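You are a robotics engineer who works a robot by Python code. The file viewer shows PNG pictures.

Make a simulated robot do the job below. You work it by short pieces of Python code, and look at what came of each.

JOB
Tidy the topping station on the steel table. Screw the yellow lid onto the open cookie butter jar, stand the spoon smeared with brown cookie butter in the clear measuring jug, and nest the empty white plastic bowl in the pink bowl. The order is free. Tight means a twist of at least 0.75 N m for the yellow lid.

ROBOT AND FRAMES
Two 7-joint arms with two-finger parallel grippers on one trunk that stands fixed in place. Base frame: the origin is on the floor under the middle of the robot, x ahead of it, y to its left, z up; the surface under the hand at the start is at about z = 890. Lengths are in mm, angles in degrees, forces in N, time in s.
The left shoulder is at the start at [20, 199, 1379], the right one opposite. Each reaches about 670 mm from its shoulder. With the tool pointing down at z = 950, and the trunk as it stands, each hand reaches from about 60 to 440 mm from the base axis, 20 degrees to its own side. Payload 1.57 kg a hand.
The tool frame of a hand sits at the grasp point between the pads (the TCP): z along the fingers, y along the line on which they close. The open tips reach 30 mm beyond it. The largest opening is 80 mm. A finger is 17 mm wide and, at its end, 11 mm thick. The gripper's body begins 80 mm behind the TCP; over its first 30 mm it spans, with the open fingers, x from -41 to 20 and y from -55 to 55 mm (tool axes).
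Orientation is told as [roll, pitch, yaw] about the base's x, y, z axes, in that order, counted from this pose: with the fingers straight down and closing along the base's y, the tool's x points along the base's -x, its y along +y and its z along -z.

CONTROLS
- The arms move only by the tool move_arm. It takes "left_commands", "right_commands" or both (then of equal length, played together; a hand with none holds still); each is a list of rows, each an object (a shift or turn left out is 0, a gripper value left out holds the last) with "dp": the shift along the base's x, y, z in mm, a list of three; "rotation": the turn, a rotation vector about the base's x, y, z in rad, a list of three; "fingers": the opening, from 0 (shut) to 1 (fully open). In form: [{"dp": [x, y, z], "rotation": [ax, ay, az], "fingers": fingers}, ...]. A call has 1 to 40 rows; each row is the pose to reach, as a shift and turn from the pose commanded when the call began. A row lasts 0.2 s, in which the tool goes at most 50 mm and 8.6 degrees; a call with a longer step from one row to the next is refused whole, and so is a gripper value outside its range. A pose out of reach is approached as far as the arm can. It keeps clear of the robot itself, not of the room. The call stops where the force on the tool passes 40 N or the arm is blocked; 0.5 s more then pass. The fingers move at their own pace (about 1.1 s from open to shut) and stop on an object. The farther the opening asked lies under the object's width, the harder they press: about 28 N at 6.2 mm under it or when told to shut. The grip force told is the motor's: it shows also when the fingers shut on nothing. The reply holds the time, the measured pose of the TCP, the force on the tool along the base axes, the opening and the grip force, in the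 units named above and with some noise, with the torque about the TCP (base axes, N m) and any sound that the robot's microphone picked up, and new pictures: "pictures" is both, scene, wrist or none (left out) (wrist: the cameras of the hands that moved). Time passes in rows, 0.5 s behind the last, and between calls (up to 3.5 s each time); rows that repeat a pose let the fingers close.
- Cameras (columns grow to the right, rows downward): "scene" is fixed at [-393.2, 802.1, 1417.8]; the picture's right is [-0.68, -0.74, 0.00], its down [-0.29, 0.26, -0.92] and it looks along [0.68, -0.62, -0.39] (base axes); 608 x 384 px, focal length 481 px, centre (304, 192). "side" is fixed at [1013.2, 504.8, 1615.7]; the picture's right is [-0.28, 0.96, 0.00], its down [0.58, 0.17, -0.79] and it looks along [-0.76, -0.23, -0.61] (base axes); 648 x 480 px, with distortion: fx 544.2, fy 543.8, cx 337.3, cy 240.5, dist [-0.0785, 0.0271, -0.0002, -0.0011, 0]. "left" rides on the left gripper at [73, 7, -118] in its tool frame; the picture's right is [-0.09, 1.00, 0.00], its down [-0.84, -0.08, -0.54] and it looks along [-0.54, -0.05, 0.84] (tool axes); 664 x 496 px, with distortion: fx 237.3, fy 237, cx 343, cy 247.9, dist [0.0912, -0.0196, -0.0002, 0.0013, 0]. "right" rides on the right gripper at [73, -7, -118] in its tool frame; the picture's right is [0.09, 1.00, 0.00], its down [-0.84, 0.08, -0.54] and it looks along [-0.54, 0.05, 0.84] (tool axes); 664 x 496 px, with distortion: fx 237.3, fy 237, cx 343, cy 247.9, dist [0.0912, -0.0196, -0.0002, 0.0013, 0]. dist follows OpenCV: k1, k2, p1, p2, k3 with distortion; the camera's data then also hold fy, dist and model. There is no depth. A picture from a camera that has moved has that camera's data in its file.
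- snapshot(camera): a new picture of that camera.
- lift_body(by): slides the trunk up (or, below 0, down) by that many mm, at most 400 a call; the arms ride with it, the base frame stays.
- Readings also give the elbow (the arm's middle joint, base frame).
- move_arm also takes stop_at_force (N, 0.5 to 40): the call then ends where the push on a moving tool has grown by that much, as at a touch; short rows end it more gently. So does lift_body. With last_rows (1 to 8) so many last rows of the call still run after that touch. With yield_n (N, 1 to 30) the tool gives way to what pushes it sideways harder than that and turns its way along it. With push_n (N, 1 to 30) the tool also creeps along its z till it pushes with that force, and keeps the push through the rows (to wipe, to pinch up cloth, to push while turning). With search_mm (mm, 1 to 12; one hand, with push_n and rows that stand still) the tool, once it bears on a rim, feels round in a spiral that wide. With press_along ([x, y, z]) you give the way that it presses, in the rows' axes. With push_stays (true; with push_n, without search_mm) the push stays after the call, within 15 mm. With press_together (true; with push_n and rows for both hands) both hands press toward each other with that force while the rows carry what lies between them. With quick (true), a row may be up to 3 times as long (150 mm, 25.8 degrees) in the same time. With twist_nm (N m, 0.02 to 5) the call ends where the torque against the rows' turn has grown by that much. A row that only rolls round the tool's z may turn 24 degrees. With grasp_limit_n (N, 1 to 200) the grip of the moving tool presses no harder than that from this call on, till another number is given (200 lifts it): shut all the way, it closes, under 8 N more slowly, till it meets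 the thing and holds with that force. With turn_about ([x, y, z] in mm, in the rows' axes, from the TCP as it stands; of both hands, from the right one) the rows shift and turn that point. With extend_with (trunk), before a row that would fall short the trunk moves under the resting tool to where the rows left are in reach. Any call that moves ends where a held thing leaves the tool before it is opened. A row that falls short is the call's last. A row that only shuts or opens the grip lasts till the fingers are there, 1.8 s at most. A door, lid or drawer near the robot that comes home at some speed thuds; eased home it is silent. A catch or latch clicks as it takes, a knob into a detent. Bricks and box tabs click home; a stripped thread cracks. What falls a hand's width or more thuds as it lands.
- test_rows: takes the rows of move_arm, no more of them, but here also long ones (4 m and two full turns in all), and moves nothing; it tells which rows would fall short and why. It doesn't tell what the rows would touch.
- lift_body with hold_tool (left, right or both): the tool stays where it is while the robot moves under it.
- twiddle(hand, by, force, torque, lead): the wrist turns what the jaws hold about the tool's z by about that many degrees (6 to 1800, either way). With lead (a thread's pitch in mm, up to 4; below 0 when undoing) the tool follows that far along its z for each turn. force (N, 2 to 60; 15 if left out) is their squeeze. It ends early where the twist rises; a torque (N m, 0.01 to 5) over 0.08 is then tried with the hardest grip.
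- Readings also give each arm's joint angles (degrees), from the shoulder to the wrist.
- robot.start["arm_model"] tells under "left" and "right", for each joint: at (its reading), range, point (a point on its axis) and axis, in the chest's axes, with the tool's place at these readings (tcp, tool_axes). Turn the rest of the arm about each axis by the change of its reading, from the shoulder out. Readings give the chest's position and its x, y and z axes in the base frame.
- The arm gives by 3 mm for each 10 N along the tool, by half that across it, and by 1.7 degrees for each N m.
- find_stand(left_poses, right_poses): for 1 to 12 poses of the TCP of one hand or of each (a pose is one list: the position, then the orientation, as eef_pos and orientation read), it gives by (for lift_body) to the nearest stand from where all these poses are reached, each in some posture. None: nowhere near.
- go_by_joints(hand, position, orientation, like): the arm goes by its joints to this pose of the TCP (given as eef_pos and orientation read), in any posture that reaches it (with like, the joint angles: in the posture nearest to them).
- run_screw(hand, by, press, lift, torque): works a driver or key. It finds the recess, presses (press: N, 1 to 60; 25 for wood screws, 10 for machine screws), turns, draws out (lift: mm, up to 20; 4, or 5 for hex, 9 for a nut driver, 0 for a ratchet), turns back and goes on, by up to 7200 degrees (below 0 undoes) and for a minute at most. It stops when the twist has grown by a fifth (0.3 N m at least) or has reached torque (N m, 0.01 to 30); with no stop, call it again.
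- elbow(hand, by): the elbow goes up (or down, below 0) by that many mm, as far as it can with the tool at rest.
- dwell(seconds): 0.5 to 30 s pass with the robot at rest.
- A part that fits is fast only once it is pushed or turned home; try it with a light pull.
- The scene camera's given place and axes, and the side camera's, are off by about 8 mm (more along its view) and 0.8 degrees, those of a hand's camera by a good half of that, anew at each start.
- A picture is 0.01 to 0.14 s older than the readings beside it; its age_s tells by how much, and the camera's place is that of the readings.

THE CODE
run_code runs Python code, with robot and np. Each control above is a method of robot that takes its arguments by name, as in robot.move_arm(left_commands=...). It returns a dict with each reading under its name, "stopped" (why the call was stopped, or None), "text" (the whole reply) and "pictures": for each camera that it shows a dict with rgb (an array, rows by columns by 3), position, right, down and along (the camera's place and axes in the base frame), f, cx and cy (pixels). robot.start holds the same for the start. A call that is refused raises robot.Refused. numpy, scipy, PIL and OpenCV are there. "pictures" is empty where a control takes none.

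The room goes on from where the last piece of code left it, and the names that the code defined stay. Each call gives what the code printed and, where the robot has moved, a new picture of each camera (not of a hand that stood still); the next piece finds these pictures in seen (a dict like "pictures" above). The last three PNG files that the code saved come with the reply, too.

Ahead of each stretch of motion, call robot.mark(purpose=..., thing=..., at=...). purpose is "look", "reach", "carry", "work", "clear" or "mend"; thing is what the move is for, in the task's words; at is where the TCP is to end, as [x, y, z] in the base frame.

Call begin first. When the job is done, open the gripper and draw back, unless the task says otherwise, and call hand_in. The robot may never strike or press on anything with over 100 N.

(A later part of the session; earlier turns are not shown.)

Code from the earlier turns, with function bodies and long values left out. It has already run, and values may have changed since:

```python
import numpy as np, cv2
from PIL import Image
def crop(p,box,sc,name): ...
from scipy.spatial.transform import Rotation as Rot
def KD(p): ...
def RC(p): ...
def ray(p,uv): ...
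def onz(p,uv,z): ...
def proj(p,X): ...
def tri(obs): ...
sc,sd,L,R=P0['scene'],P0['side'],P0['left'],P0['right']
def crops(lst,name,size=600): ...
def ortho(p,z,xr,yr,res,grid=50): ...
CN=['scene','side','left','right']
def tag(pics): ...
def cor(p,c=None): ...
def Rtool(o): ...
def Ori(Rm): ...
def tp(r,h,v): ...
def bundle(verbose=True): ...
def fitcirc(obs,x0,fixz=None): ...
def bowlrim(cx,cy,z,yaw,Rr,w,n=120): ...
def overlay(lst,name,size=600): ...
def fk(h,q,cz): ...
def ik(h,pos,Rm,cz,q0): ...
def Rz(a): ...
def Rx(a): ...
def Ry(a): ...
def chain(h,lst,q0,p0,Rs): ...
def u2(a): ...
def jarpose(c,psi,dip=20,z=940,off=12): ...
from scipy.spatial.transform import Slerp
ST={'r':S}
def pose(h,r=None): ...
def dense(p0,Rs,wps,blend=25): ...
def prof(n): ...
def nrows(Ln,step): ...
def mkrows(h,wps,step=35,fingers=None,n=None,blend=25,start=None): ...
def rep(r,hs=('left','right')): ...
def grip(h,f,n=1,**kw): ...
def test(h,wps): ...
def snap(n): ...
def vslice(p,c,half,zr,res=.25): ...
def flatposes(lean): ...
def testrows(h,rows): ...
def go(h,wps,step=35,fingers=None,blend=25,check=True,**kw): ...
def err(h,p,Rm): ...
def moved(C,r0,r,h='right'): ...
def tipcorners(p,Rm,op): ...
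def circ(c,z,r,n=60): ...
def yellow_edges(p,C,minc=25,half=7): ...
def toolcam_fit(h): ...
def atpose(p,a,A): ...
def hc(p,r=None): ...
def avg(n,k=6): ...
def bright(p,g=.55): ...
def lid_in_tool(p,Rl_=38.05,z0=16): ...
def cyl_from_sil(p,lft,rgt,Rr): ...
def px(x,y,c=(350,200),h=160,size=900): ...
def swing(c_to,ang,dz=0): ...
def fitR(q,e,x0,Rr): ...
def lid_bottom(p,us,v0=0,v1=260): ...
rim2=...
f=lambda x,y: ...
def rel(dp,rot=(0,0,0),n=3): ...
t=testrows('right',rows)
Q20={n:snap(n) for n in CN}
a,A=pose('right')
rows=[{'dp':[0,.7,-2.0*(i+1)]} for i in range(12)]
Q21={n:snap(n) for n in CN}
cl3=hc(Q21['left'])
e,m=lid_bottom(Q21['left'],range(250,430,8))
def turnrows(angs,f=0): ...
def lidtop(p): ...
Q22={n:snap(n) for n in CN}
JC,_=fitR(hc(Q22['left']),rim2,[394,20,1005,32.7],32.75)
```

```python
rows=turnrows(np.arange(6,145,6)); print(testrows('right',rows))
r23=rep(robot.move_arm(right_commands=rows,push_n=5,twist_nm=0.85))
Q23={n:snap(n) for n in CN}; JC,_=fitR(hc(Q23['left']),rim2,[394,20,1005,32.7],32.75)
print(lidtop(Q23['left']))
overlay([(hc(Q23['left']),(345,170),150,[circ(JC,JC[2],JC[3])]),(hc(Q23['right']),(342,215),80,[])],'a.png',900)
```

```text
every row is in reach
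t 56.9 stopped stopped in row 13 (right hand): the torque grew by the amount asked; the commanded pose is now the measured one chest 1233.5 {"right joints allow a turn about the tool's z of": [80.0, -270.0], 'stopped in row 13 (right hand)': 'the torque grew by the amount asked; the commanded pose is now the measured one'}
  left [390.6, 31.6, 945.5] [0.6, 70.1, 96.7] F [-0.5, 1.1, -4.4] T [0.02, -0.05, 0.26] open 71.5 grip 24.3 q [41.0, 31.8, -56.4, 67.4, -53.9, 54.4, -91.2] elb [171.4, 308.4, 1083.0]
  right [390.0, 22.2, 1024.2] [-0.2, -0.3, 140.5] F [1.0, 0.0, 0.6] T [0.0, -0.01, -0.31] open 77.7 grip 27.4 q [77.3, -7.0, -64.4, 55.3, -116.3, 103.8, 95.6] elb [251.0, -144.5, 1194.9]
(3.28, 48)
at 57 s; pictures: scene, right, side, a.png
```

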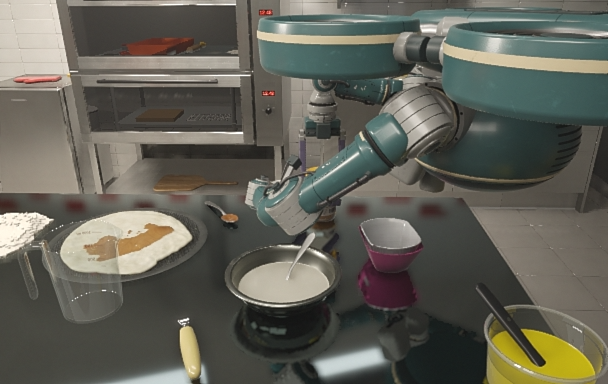

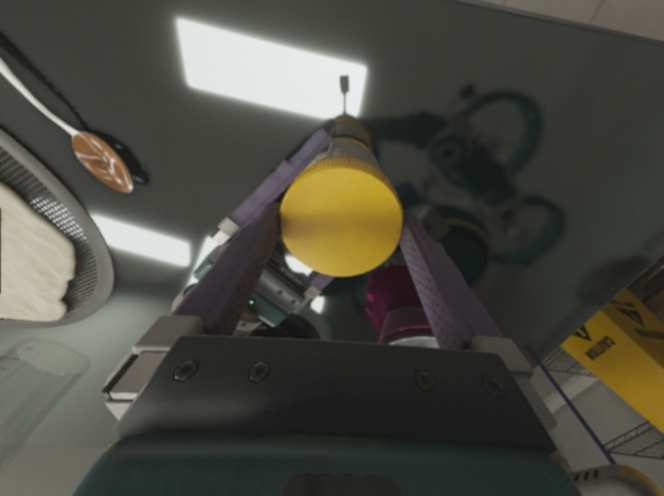

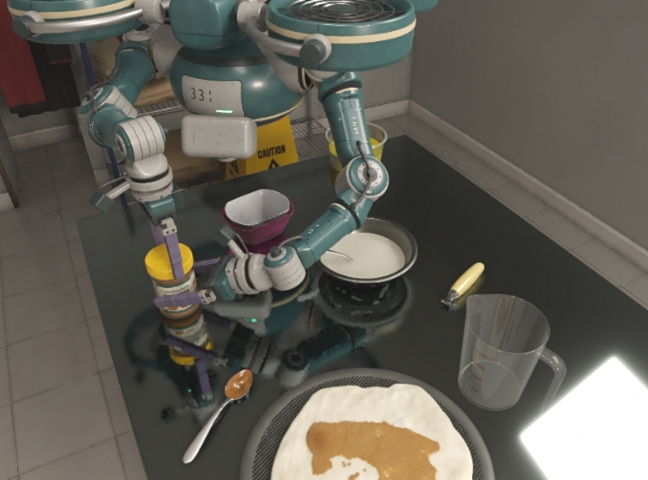

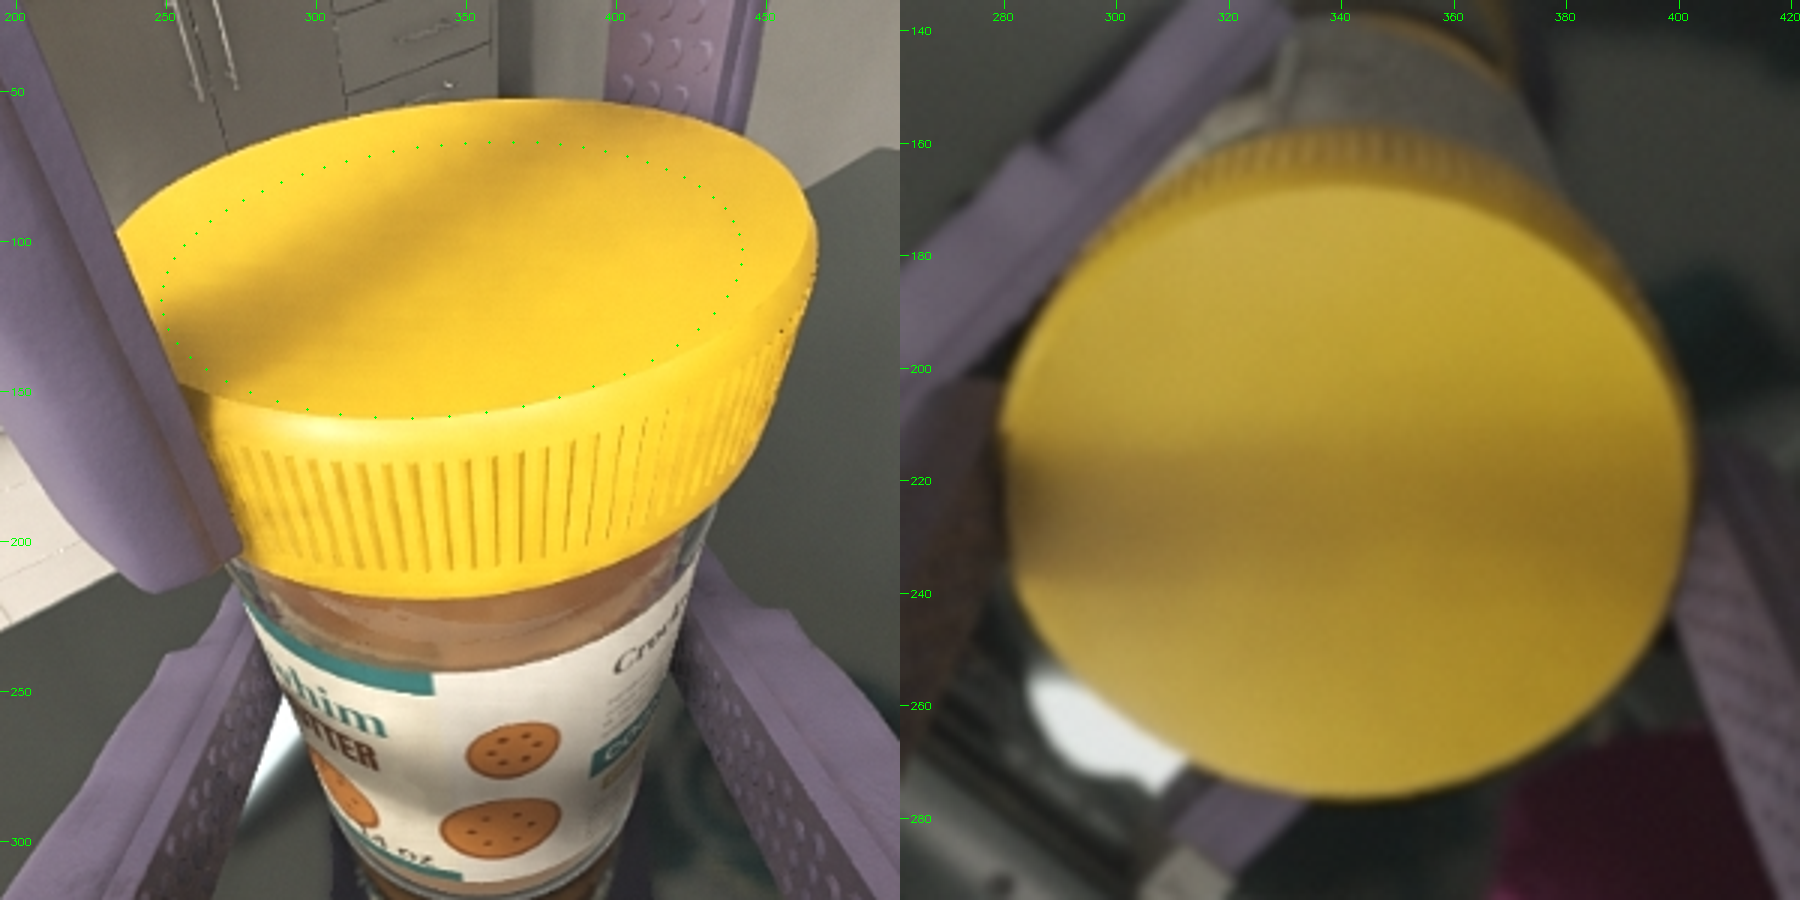

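```python
r24=rep(robot.move_arm(right_commands=turnrows([1.5,3,4.2,5.2,6]),twist_nm=1.6))
Q24={n:snap(n) for n in CN}; print(lidtop(Q24['left']))
overlay([(hc(Q24['left']),(345,170),150,[circ(JC,JC[2],JC[3])]),(hc(Q24['right']),(342,215),80,[])],'a.png',900)
```

```text
t 58.3 stopped None chest 1233.6 {"right joints allow a turn about the tool's z of": [80.0, -270.0]}
  left [388.4, 31.4, 945.8] [1.7, 70.0, 95.6] F [2.4, 1.0, -6.7] T [-0.07, 0.22, -1.04] open 71.5 grip 23.9 q [42.5, 30.5, -56.7, 64.1, -53.4, 58.2, -92.6] elb [176.9, 302.3, 1080.2]
  right [389.9, 22.6, 1024.7] [0.1, -0.6, 137.6] F [-2.9, -1.7, 3.3] T [-0.05, 0.04, 1.07] open 77.7 grip 26.9 q [77.2, -7.2, -64.1, 55.2, -116.2, 104.2, 98.6] elb [251.0, -144.5, 1194.9]
(3.79, 47)
at 58 s; pictures: scene, side, a.png
```

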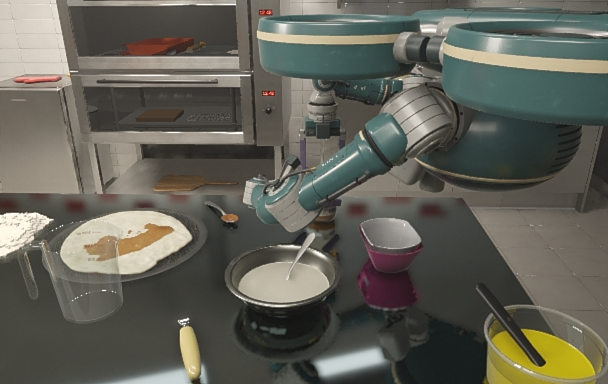

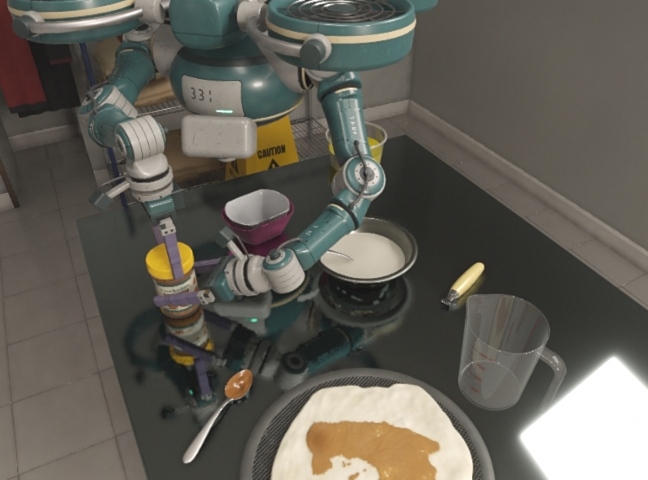

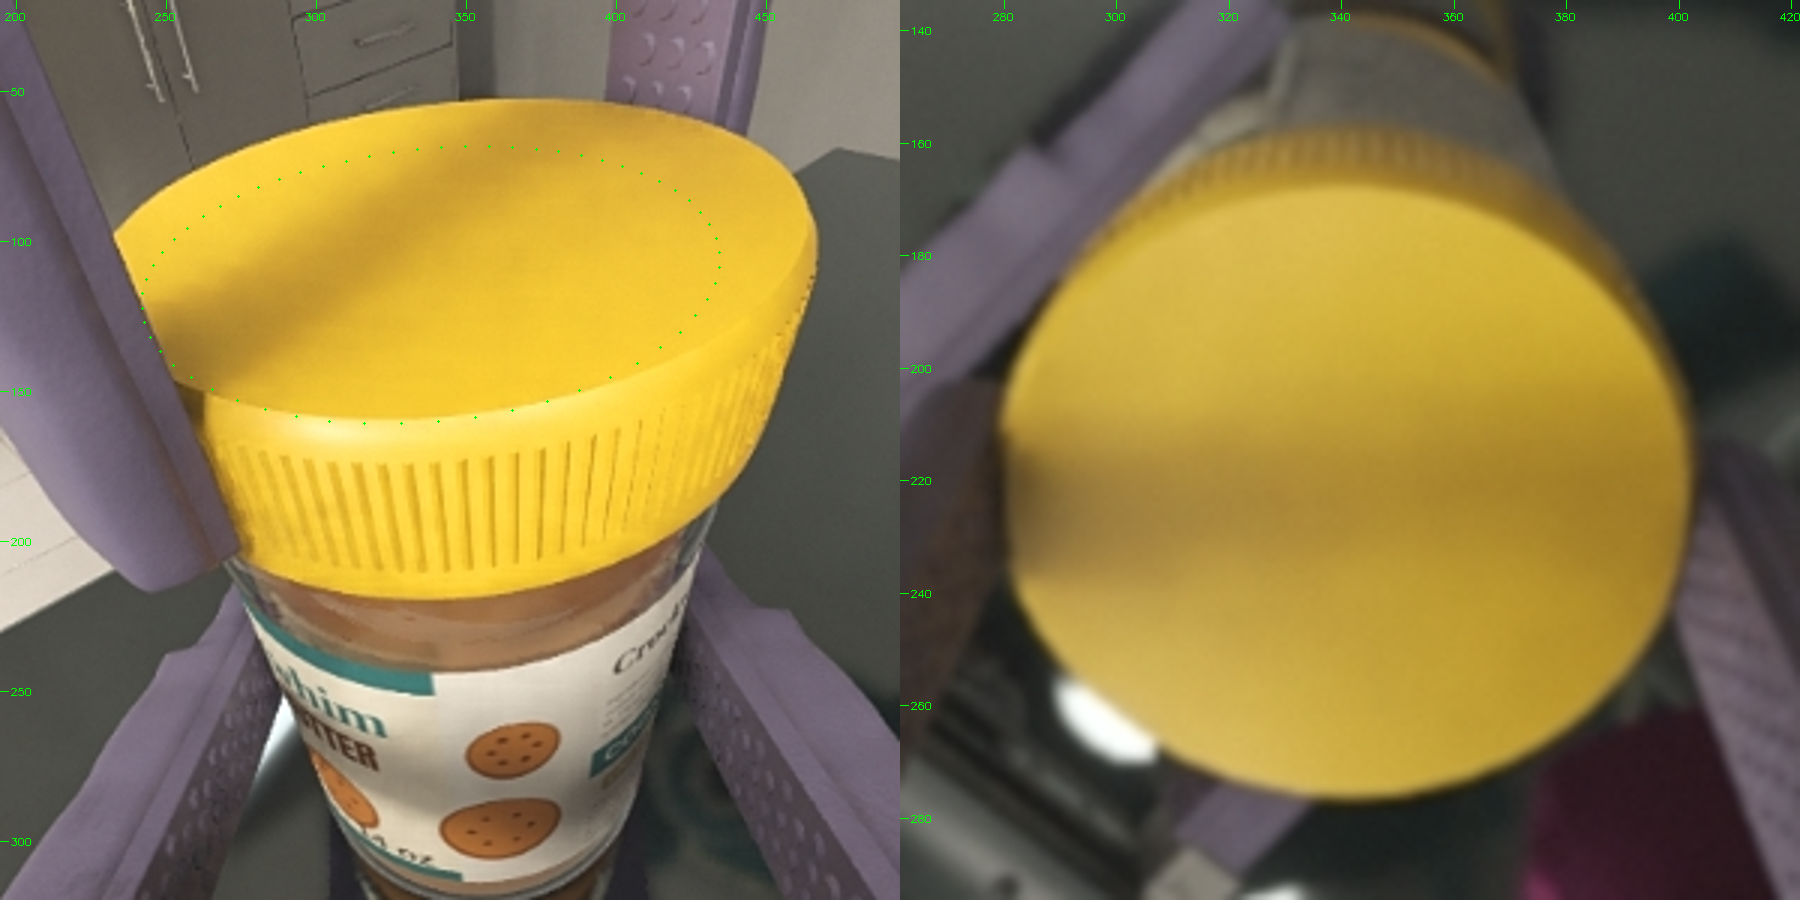

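```python
robot.mark(purpose='clear',thing='yellow lid',at=[395,-170,1060])
rot=[0,0,np.radians(2.5)]
rows=[{'rotation':rot,'fingers':1}]*3+[{'dp':[0,0,z],'rotation':rot} for z in (5,14,26)]+[{'dp':d,'rotation':rot} for d in ([0,-4,38],[1,-22,42],[2,-52,42],[3,-87,41],[4,-122,39],[5,-152,37],[5,-174,35],[5,-185,35])]
t=testrows('right',rows); print(t); assert t.startswith('every')
r25=rep(robot.move_arm(right_commands=rows))
Q25={n:snap(n) for n in CN}
overlay([(hc(Q25['left']),(345,170),150,[circ(JC,JC[2],JC[3])]),(cor(Q25['side']),(170,275),55,[])],'a.png',900)
```

```text
every row is in reach
t 62.0 stopped None chest 1233.1 {"right joints allow a turn about the tool's z of": [80.0, -260.0]}
  left [390.4, 31.1, 945.1] [0.8, 70.0, 96.4] F [-0.6, 0.7, -4.9] T [0.02, 0.0, 0.01] open 71.5 grip 24.4 q [41.4, 31.6, -56.5, 66.8, -53.8, 55.2, -91.4] elb [173.4, 307.8, 1080.1]
  right [398.0, -163.2, 1058.4] [-0.2, -0.6, 137.8] F [0.1, -0.7, -1.1] T [0.02, -0.01, -0.02] open 79.7 grip 0.0 q [86.7, 33.3, -76.1, 82.3, -94.0, 101.4, 90.6] elb [234.8, -310.8, 1226.1]
at 62 s; pictures: scene, right, side, a.png
```

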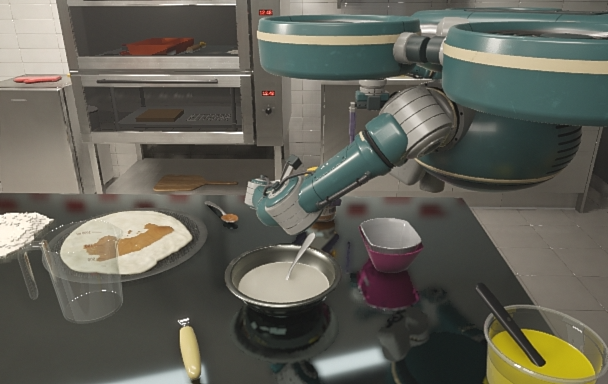

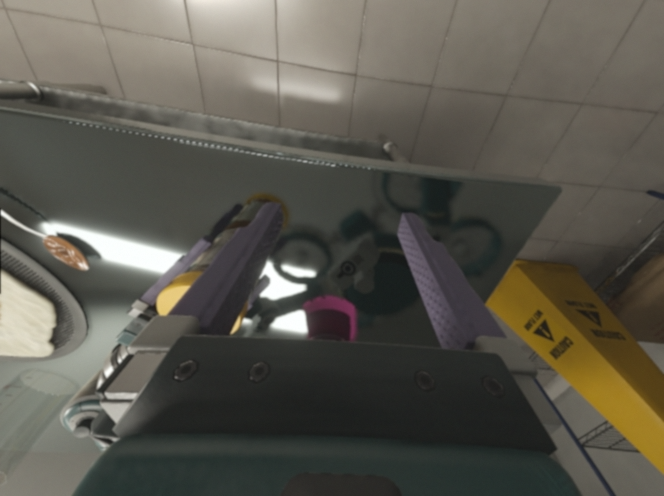

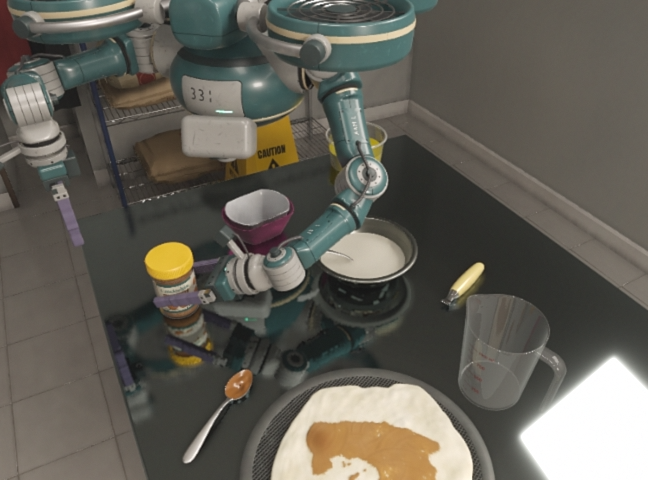

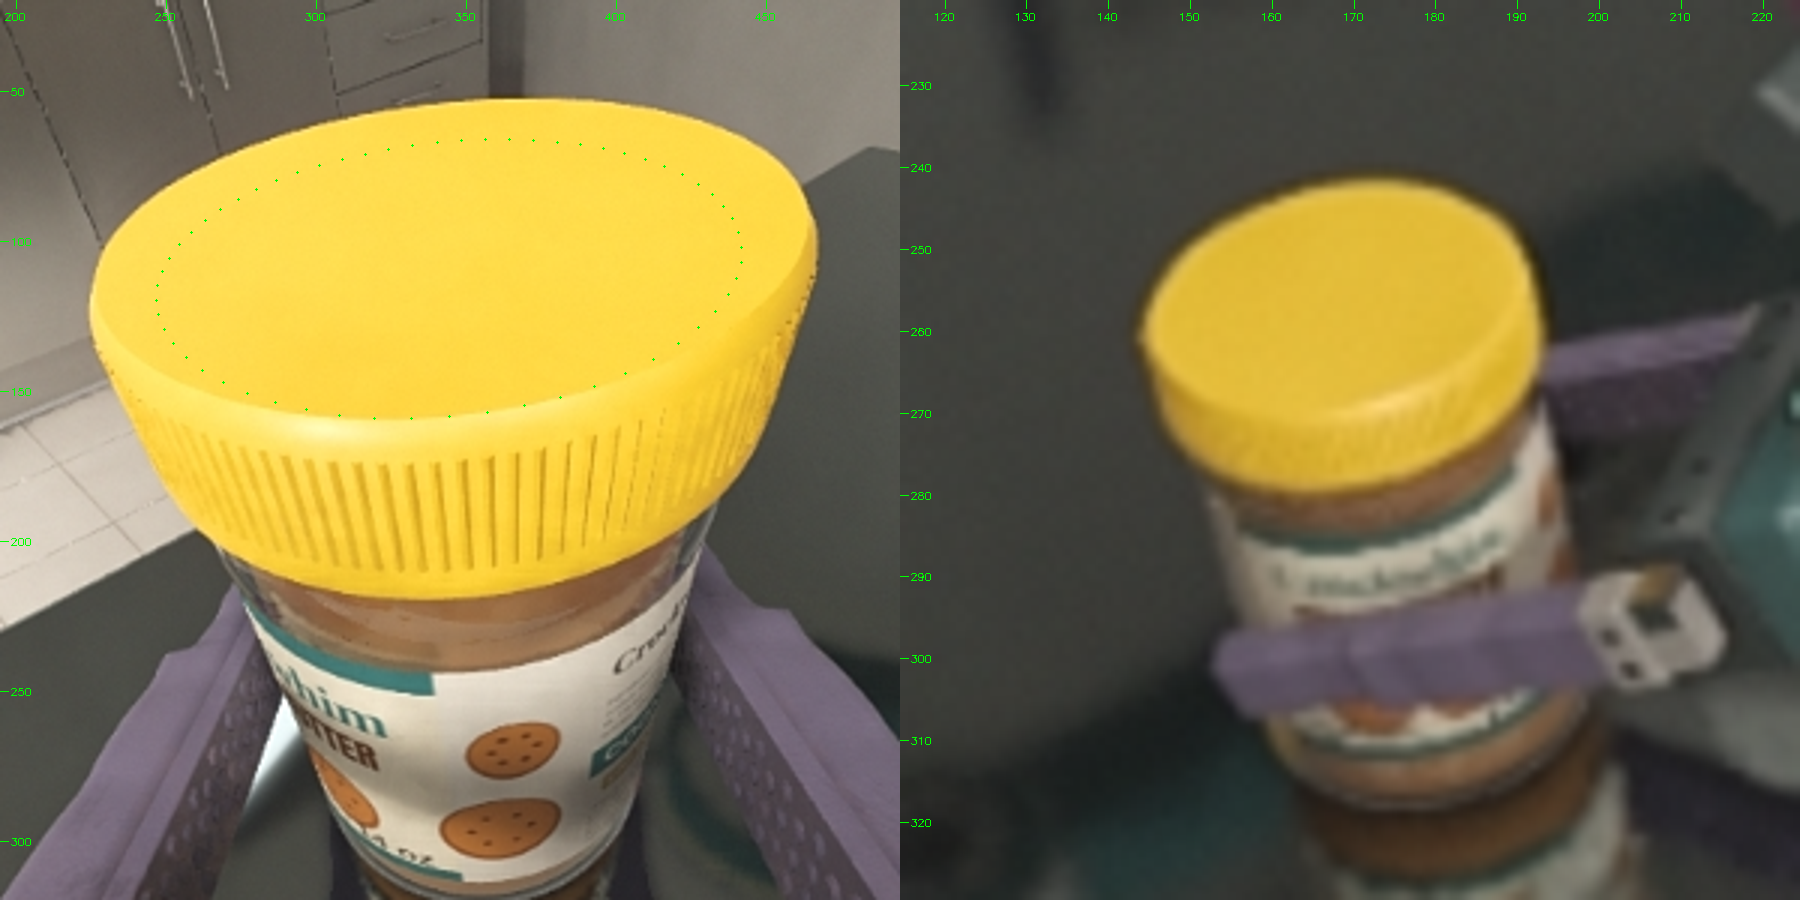

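```python
a,A=pose('left'); cb=np.array([490,78,0])
robot.mark(purpose='carry',thing='cookie butter jar',at=swing(cb,0)[0].tolist())
r26=go('left',[(a+[0,0,14],A),swing(cb,0,15),swing(cb,0,5)],step=20,blend=8)
r27=rep(robot.move_arm(left_commands=[{'dp':[0,0,-1.5*(i+1)]} for i in range(6)],stop_at_force=4),('left',))
Q27={n:snap(n) for n in CN}
def spoon_pts(pts,zs): return None
Image.fromarray(np.hstack([ortho(q,897,(480,690),(150,250),.25,10) for q in (hc(Q27['left']),hc(Q23['right'],r23),cor(Q25['side']),cor(L))])).save('a.png')
```

```text
t 64.8 stopped None chest 1233.1 {"left joints allow a turn about the tool's z of": [100.0, -320.0]}
  left [481.4, 86.2, 949.1] [0.8, 69.8, 125.8] F [0.4, 0.8, -4.7] T [0.04, 0.0, 0.01] open 71.5 grip 24.3 q [40.1, 34.2, -53.3, 67.5, -57.3, 31.0, -79.0] elb [165.9, 316.9, 1082.8]
t 66.4 stopped stopped in row 6 (left hand): the force on the tool changed by as much as was asked; the commanded pose now lies on the row's line, as far along as the tool got chest 1233.1 {"left joints allow a turn about the tool's z of": [100.0, -320.0], 'stopped in row 6 (left hand)': "the force on the tool changed by as much as was asked; the commanded pose now lies on the row's line, as far along as the tool got"}
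  left [483.0, 86.5, 945.4] [0.6, 70.3, 125.5] F [-0.2, -0.5, -3.7] T [0.01, 0.01, 0.0] open 71.5 grip 24.6 q [39.4, 33.3, -52.3, 66.2, -56.7, 31.6, -80.9] elb [166.2, 313.9, 1080.6]
at 66 s; pictures: scene, left, side, a.png
```

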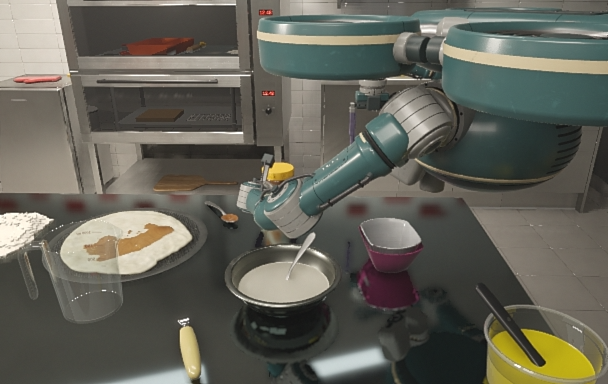

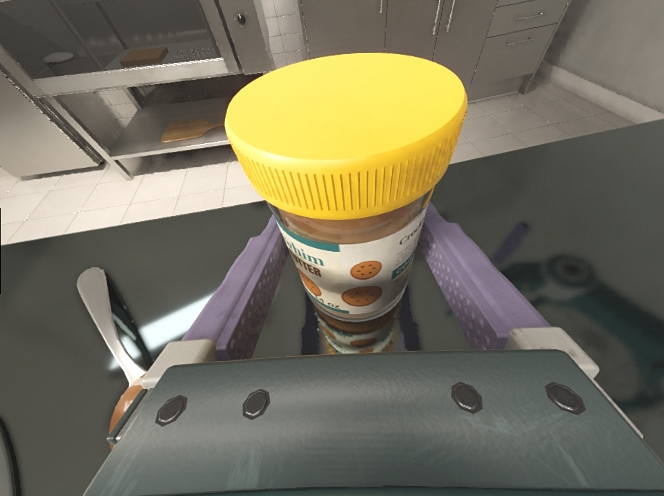

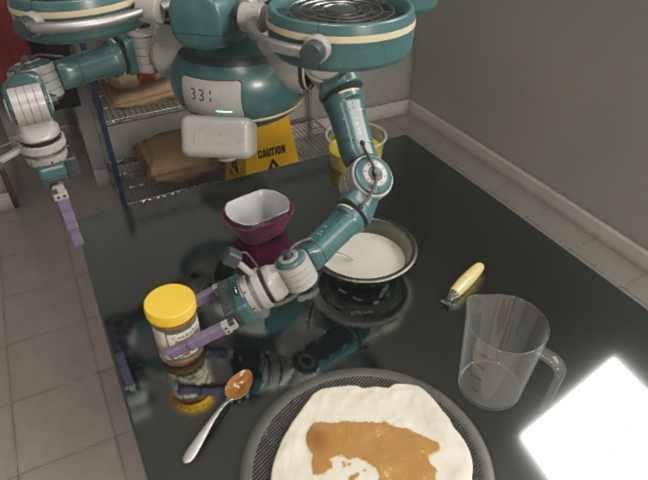

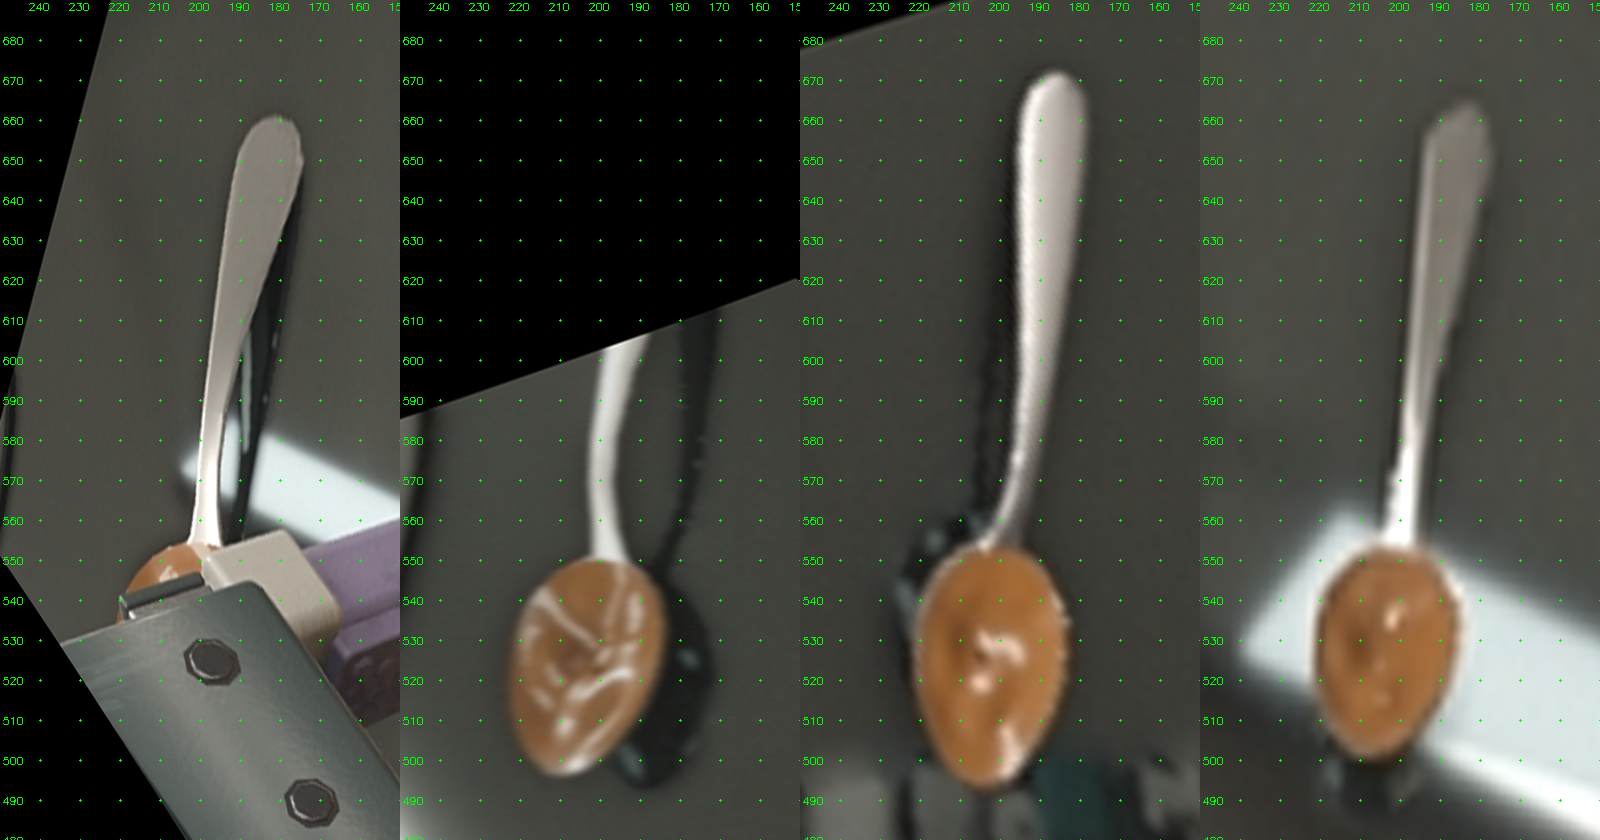

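```python
def sp_pose(tip,h,th):
    Rm=Rtool([0,th,h+180]); return np.array(tip,float)-30*Rm[:,2],Rm
TZ=889.5
def tipz(th,gap=1.5): return TZ+gap+8.5*abs(np.sin(np.radians(th)))
a,A=pose('left')
g1=np.array([604,192.6,tipz(40)])
def plan(h2,G2,th1=40,th2=-32,hj=45,thj=36):
    G2=np.array(list(G2)+[tipz(th1)]); G3=G2+14*u2(h2); G3[2]=tipz(th2)
    J=np.array([407,585,1004])+28*u2(hj)
    return [('back',a-75*A[:,2],A),('pre',*sp_pose(g1+[-25,3,45],-7.7,th1)),('g1',*sp_pose(g1,-7.7,th1)),('up',*sp_pose(g1+[-5,0,35],-7.7,th1)),
     ('mid',*sp_pose([480,250,935],20,th1)),
     ('ov',*sp_pose(G2+[0,0,30],h2,th1)),('sd',*sp_pose(G2,h2,th1)),('v',*sp_pose(G2+[0,0,15],h2,0)),('g2',*sp_pose(G3,h2,th2)),
     ('l',*sp_pose(G3+[0,20,70],h2,th2+8)),('m',*sp_pose([400,460,1130],(h2+hj)/2,12)),('jt',*sp_pose(J+[0,0,160],hj,thj)),('j',*sp_pose(J,hj,thj))]
for h2,G2 in ((65,(355,215)),(75,(370,250)),(85,(385,260))):
    pl=plan(h2,G2); print('---',h2,G2)
    chain('left',[(n,p,Rm,1233) for n,p,Rm in pl],ST['r']['left_joint angles'],a,A)
    test('left',[(p,Rm) for n,p,Rm in pl])
```

```text
--- 65 (355, 215)
back [443. 144. 971.] [  1.  70. 125.] q [ 32.  50. -49.  83. -51.  32. -80.] err 0.0 elb [ 125.  370. 1100.] wr [ 330.  307. 1041.]
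pre [560. 198. 964.] [  0.  40. 172.] q [  58.   28.  -54.   63. -137.   55.   22.] err 0.0 elb [ 217.  291. 1129.] wr [ 426.  216. 1125.]
g1 [585. 195. 919.] [  0.  40. 172.] q [  62.   14.  -54.   30. -131.   40.    6.] err 0.0 elb [ 237.  235. 1135.] wr [ 451.  213. 1080.]
up [580. 195. 954.] [  0.  40. 172.] q [  61.   21.  -54.   47. -135.   50.   14.] err 0.0 elb [ 231.  263. 1136.] wr [ 446.  213. 1115.]
mid [462. 243. 958.] [   0.   40. -160.] q [  48.   43.  -59.  100. -156.   79.   70.] err 0.0 elb [ 170.  346. 1115.] wr [ 335.  197. 1119.]
ov [347. 198. 949.] [   0.   40. -115.] q [  68.   27.  -93.  105. -136.  115.  141.] err 0.0 elb [ 228.  285. 1149.] wr [ 290.   75. 1110.]
sd [347. 198. 919.] [   0.   40. -115.] q [  65.   26.  -96.  101. -139.  111.  142.] err 0.0 elb [ 225.  280. 1136.] wr [ 290.   75. 1080.]
v [355. 215. 941.] [   0.    0. -115.] q [  71.   49.  -83.   97. -103.   84.  113.] err 0.0 elb [ 190.  361. 1179.] wr [ 355.  215. 1151.]
g2 [368. 242. 921.] [   0.  -32. -115.] q [ 67.  42. -81.  48. -68.  86.  66.] err 0.0 elb [ 202.  340. 1162.] wr [ 415.  343. 1099.]
l [366. 259. 993.] [   0.  -24. -115.] q [ 76.  52. -78.  69. -75.  92.  81.] err 0.0 elb [ 183.  372. 1197.] wr [ 402.  336. 1185.]
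m [ 396.  455. 1159.] [   0.   12. -125.] q [ 101.   55.  -70.   53. -113.  109.   47.] err 0.0 elb [ 173.  380. 1272.] wr [ 371.  419. 1365.]
jt [ 414.  592. 1188.] [   0.   36. -135.] q [ 103.   60.  -69.   39. -124.   81.   18.] err 0.0 elb [ 153.  395. 1274.] wr [ 327.  505. 1358.]
j [ 414.  592. 1028.] [   0.   36. -135.] q [  78.   70.  -80.   53. -112.   55.   35.] err 0.0 elb [ 125.  415. 1215.] wr [ 327.  505. 1198.]
left hand would fall short: row 11, 12 (row 11: the arm would meet the robot's body; short by 74.0 mm and 11.0 degrees; another posture of the arm reaches the last pose; with extend_with the robot looks for a place from which the rows are in reach)
--- 75 (370, 250)
back [443. 144. 971.] [  1.  70. 125.] q [ 32.  50. -49.  83. -51.  32. -80.] err 0.0 elb [ 125.  370. 1100.] wr [ 330.  307. 1041.]
pre [560. 198. 964.] [  0.  40. 172.] q [  58.   28.  -54.   63. -137.   55.   22.] err 0.0 elb [ 217.  291. 1129.] wr [ 426.  216. 1125.]
g1 [585. 195. 919.] [  0.  40. 172.] q [  62.   14.  -54.   30. -131.   40.    6.] err 0.0 elb [ 237.  235. 1135.] wr [ 451.  213. 1080.]
up [580. 195. 954.] [  0.  40. 172.] q [  61.   21.  -54.   47. -135.   50.   14.] err 0.0 elb [ 231.  263. 1136.] wr [ 446.  213. 1115.]
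mid [462. 243. 958.] [   0.   40. -160.] q [  48.   43.  -59.  100. -156.   79.   70.] err 0.0 elb [ 170.  346. 1115.] wr [ 335.  197. 1119.]
ov [365. 231. 949.] [   0.   40. -105.] q [  66.   29.  -86.   96. -138.  115.  138.] err 0.0 elb [ 223.  293. 1144.] wr [ 330.  101. 1110.]
sd [365. 231. 919.] [   0.   40. -105.] q [  63.   28.  -89.   91. -140.  110.  138.] err 0.0 elb [ 220.  287. 1131.] wr [ 330.  101. 1080.]
v [370. 250. 941.] [   0.    0. -105.] q [  67.   50.  -76.   90. -104.   86.  113.] err 0.0 elb [ 182.  366. 1173.] wr [ 370.  250. 1151.]
g2 [378. 279. 921.] [   0.  -32. -105.] q [ 65.  43. -73.  40. -71.  88.  66.] err 0.0 elb [ 197.  344. 1159.] wr [ 407.  386. 1099.]
l [377. 295. 993.] [   0.  -24. -105.] q [ 72.  54. -70.  62. -78.  93.  82.] err 0.0 elb [ 177.  377. 1192.] wr [ 399.  378. 1185.]
m [ 397.  455. 1159.] [   0.   12. -120.] q [  99.   53.  -65.   52. -117.  111.   51.] err 0.0 elb [ 179.  376. 1268.] wr [ 375.  417. 1365.]
jt [ 414.  592. 1188.] [   0.   36. -135.] q [ 101.   60.  -63.   39. -128.   82.   17.] err 0.0 elb [ 155.  394. 1271.] wr [ 327.  505. 1358.]
j [ 414.  592. 1028.] [   0.   36. -135.] q [  74.   70.  -74.   53. -114.   56.   34.] err 0.0 elb [ 124.  415. 1211.] wr [ 327.  505. 1198.]
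left hand would fall short: row 11, 12 (row 11: the arm would meet the robot's body; short by 56.0 mm and 11.0 degrees; another posture of the arm reaches the last pose; with extend_with the robot looks for a place from which the rows are in reach)
--- 85 (385, 260)
back [443. 144. 971.] [  1.  70. 125.] q [ 32.  50. -49.  83. -51.  32. -80.] err 0.0 elb [ 125.  370. 1100.] wr [ 330.  307. 1041.]
pre [560. 198. 964.] [  0.  40. 172.] q [  58.   28.  -54.   63. -137.   55.   22.] err 0.0 elb [ 217.  291. 1129.] wr [ 426.  216. 1125.]
g1 [585. 195. 919.] [  0.  40. 172.] q [  62.   14.  -54.   30. -131.   40.    6.] err 0.0 elb [ 237.  235. 1135.] wr [ 451.  213. 1080.]
up [580. 195. 954.] [  0.  40. 172.] q [  61.   21.  -54.   47. -135.   50.   14.] err 0.0 elb [ 231.  263. 1136.] wr [ 446.  213. 1115.]
mid [462. 243. 958.] [   0.   40. -160.] q [  48.   43.  -59.  100. -156.   79.   70.] err 0.0 elb [ 170.  346. 1115.] wr [ 335.  197. 1119.]
ov [383. 241. 949.] [  0.  40. -95.] q [  66.   24.  -82.   81. -138.  115.  136.] err 0.0 elb [ 229.  274. 1142.] wr [ 372.  106. 1110.]
sd [383. 241. 919.] [  0.  40. -95.] q [  63.   23.  -84.   76. -140.  110.  137.] err 0.0 elb [ 226.  267. 1130.] wr [ 372.  106. 1080.]
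v [385. 260. 941.] [  0.   0. -95.] q [  65.   48.  -71.   83. -106.   88.  118.] err 0.0 elb [ 187.  359. 1166.] wr [ 385.  260. 1151.]
g2 [388. 290. 921.] [  0. -32. -95.] q [ 62.  46. -68.  42. -73.  85.  74.] err 0.0 elb [ 188.  353. 1155.] wr [ 397.  401. 1099.]
l [387. 306. 993.] [  0. -24. -95.] q [ 69.  54. -65.  60. -80.  92.  89.] err 0.0 elb [ 173.  379. 1188.] wr [ 395.  391. 1185.]
m [ 397.  454. 1159.] [   0.   12. -115.] q [  97.   51.  -61.   50. -122.  112.   55.] err 0.0 elb [ 184.  371. 1266.] wr [ 379.  415. 1365.]
jt [ 414.  592. 1188.] [   0.   36. -135.] q [  99.   60.  -59.   39. -130.   83.   16.] err 0.0 elb [ 157.  394. 1269.] wr [ 327.  505. 1358.]
j [ 414.  592. 1028.] [   0.   36. -135.] q [  71.   69.  -70.   53. -116.   57.   33.] err 0.0 elb [ 124.  414. 1208.] wr [ 327.  505. 1198.]
left hand would fall short: row 11, 12 (row 11: the arm would meet the robot's body; short by 46.0 mm and 10.0 degrees; another posture of the arm reaches the last pose; with extend_with the robot looks for a place from which the rows are in reach)
at 66 s; pictures: scene, side
```

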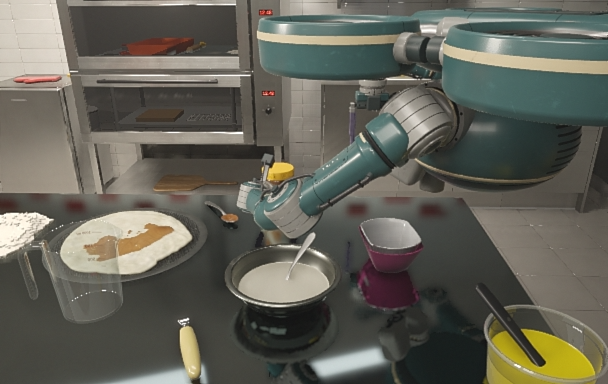

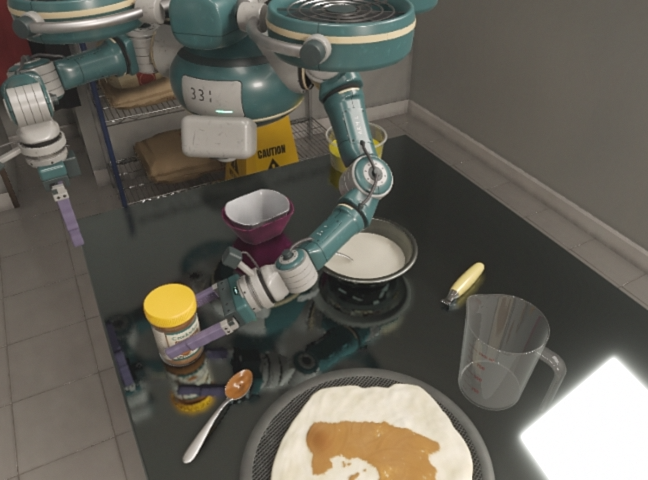

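```python
def gripper_pts(op):
    P=[[x,s*(op/2+y),z] for s in (-1,1) for x in (-9,9) for y in (0,11 ) for z in np.linspace(0,30,4)]
    P+=[[x,s*(op/2+y),z] for s in (-1,1) for x in (-9,9) for y in (0,15) for z in np.linspace(-80,0,9)]
    P+=[[x,y,z] for x in (-41,-20,0,20) for y in np.linspace(-55,55,12) for z in (-80,-95,-110)]
    P+=[[45*np.cos(a),45*np.sin(a),z] for a in np.linspace(0,6.28,16) for z in (-130,-160,-190,-220,-250)]
    P+=[[x,y,z] for x in (55,100) for y in (-15,25) for z in (-100,-145)]
    return np.array(P,float)
OBS={'jar':((489,78),39.5,1009),'steel':((190,319),105,946),'milkspoon':((238,203),18,966),'bowls':((139,76),76,961),'jug':((407,585),60,1035),'pizza':((597,440),180,902)}
def clearance(h,rows,op0,extra=None):
    a,A=pose(h); out={}; op=op0; lag=[op0,op0]
    for row in rows:
        lag.append(row['fingers']*80 if 'fingers' in row else lag[-1]); op+=np.clip(lag[-3]-op,-14,14)
        P=gripper_pts(op)
        if extra is not None: P=np.vstack([P,extra])
        W=a+np.array(row.get('dp',[0,0,0]))+P@(Rot.from_rotvec(row.get('rotation',[0,0,0])).as_matrix()@A).T
        for k,(c,r,zt) in OBS.items():
            d=np.hypot(np.clip(np.linalg.norm(W[:,:2]-c,axis=1)-r,0,None),np.clip(W[:,2]-zt,0,None)).min(); out.setdefault(k,[]).append(int(d))
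        out.setdefault('table',[]).append(int(W[:,2].min()-TZ))
    return out
a,A=pose('left'); pre=sp_pose(g1+[-18,2.5,32],-7.7,40)
Rmid=Slerp([0,1],Rot.from_matrix([A,pre[1]]))(.45).as_matrix()
rows=[{'dp':[0,0,-.5],'fingers':1}]*3+mkrows('left',[(a-80*A[:,2],A),([465,205,990],Rmid),pre],step=32,blend=15)
for row in rows:
    if row['dp'][1]>52: row['fingers']=.42
cc=clearance('left',rows,72); print({k:min(v) for k,v in cc.items()},cc['jar']); t=testrows('left',rows); print(t)
```

```text
{'jar': 0, 'steel': 56, 'milkspoon': 74, 'bowls': 157, 'jug': 169, 'pizza': 42, 'table': 33} [0, 0, 0, 0, 0, 5, 22, 24, 24, 29, 42, 47, 49, 54, 49, 39, 36, 34]
every row is in reach
at 66 s; pictures: scene, side
```

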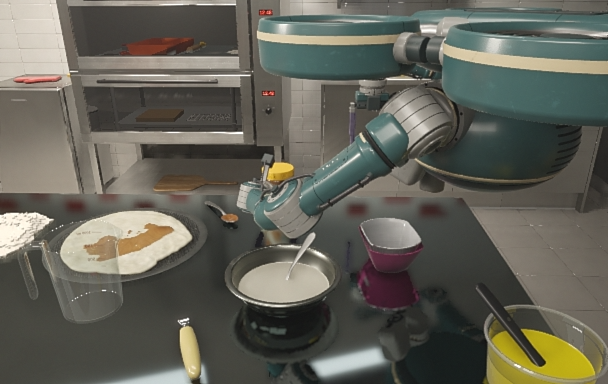

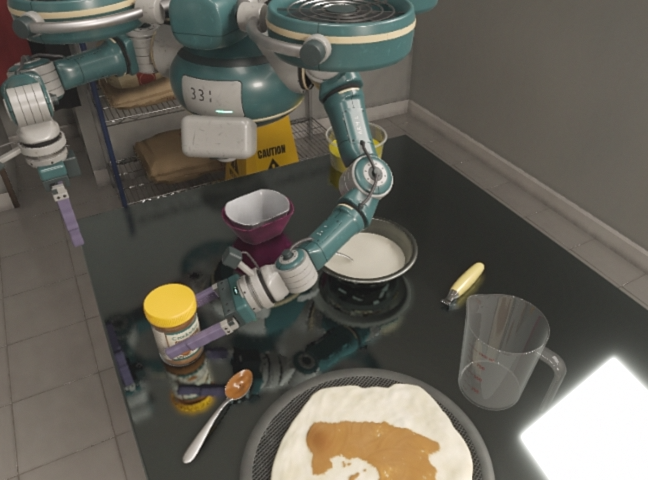

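```python
robot.mark(purpose='clear',thing='cookie butter jar',at=(a-80*A[:,2]).tolist())
r28=grip('left',1,1)
assert r28['left_opening']>78
robot.mark(purpose='reach',thing='spoon smeared with cookie butter',at=sp_pose(g1,-7.7,40)[0].tolist())
r29=rep(robot.move_arm(left_commands=rows[3:]),('left',))
Q29={n:snap(n) for n in CN}
def spoon_model(end,h,z0=TZ):
    s=np.linspace(0,171.5,36); hz=np.interp(s,[0,38,63,93,105,115,171.5],[1.5,6.5,10.5,13,12,8,11])
    return np.array([end[0],end[1],z0])-s[:,None]*u2(h)+hz[:,None]*[0,0,1]
a,A=pose('left'); T=tipcorners(a,A,r29['left_opening']); Tm=T.copy(); Tm[:,2]=2*TZ-Tm[:,2]
overlay([(hc(Q29['left']),(345,235),120,[spoon_model((668,184),-7.7),T,Tm]),(cor(Q29['side']),(215,400),70,[spoon_model((668,184),-7.7),T,Tm])],'a.png',900)
```

```text
t 67.1 stopped None chest 1233.1 {'left_mean force': [-0.02, -0.56, -1.49], 'right_mean force': [-0.04, 0.09, -0.21], "left joints allow a turn about the tool's z of": [100.0, -320.0]}
  left [483.4, 86.6, 945.7] [0.6, 70.3, 125.5] F [0.2, -0.4, 0.4] T [-0.04, 0.03, -0.05] open 80.1 grip 0.1 q [39.4, 33.2, -52.3, 66.1, -56.7, 31.6, -81.0] elb [166.2, 313.9, 1080.6]
t 70.5 stopped None chest 1233.8 {"left joints allow a turn about the tool's z of": [210.0, -170.0]}
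  left [567.0, 199.4, 953.5] [-0.1, 39.8, 172.4] F [0.5, 0.2, 0.1] T [0.03, 0.0, -0.04] open 34.0 grip 0.0 q [68.9, 28.6, -79.1, 55.7, -123.6, 43.3, 28.2] elb [231.7, 290.8, 1158.0]
at 71 s; pictures: scene, left, side, a.png
```

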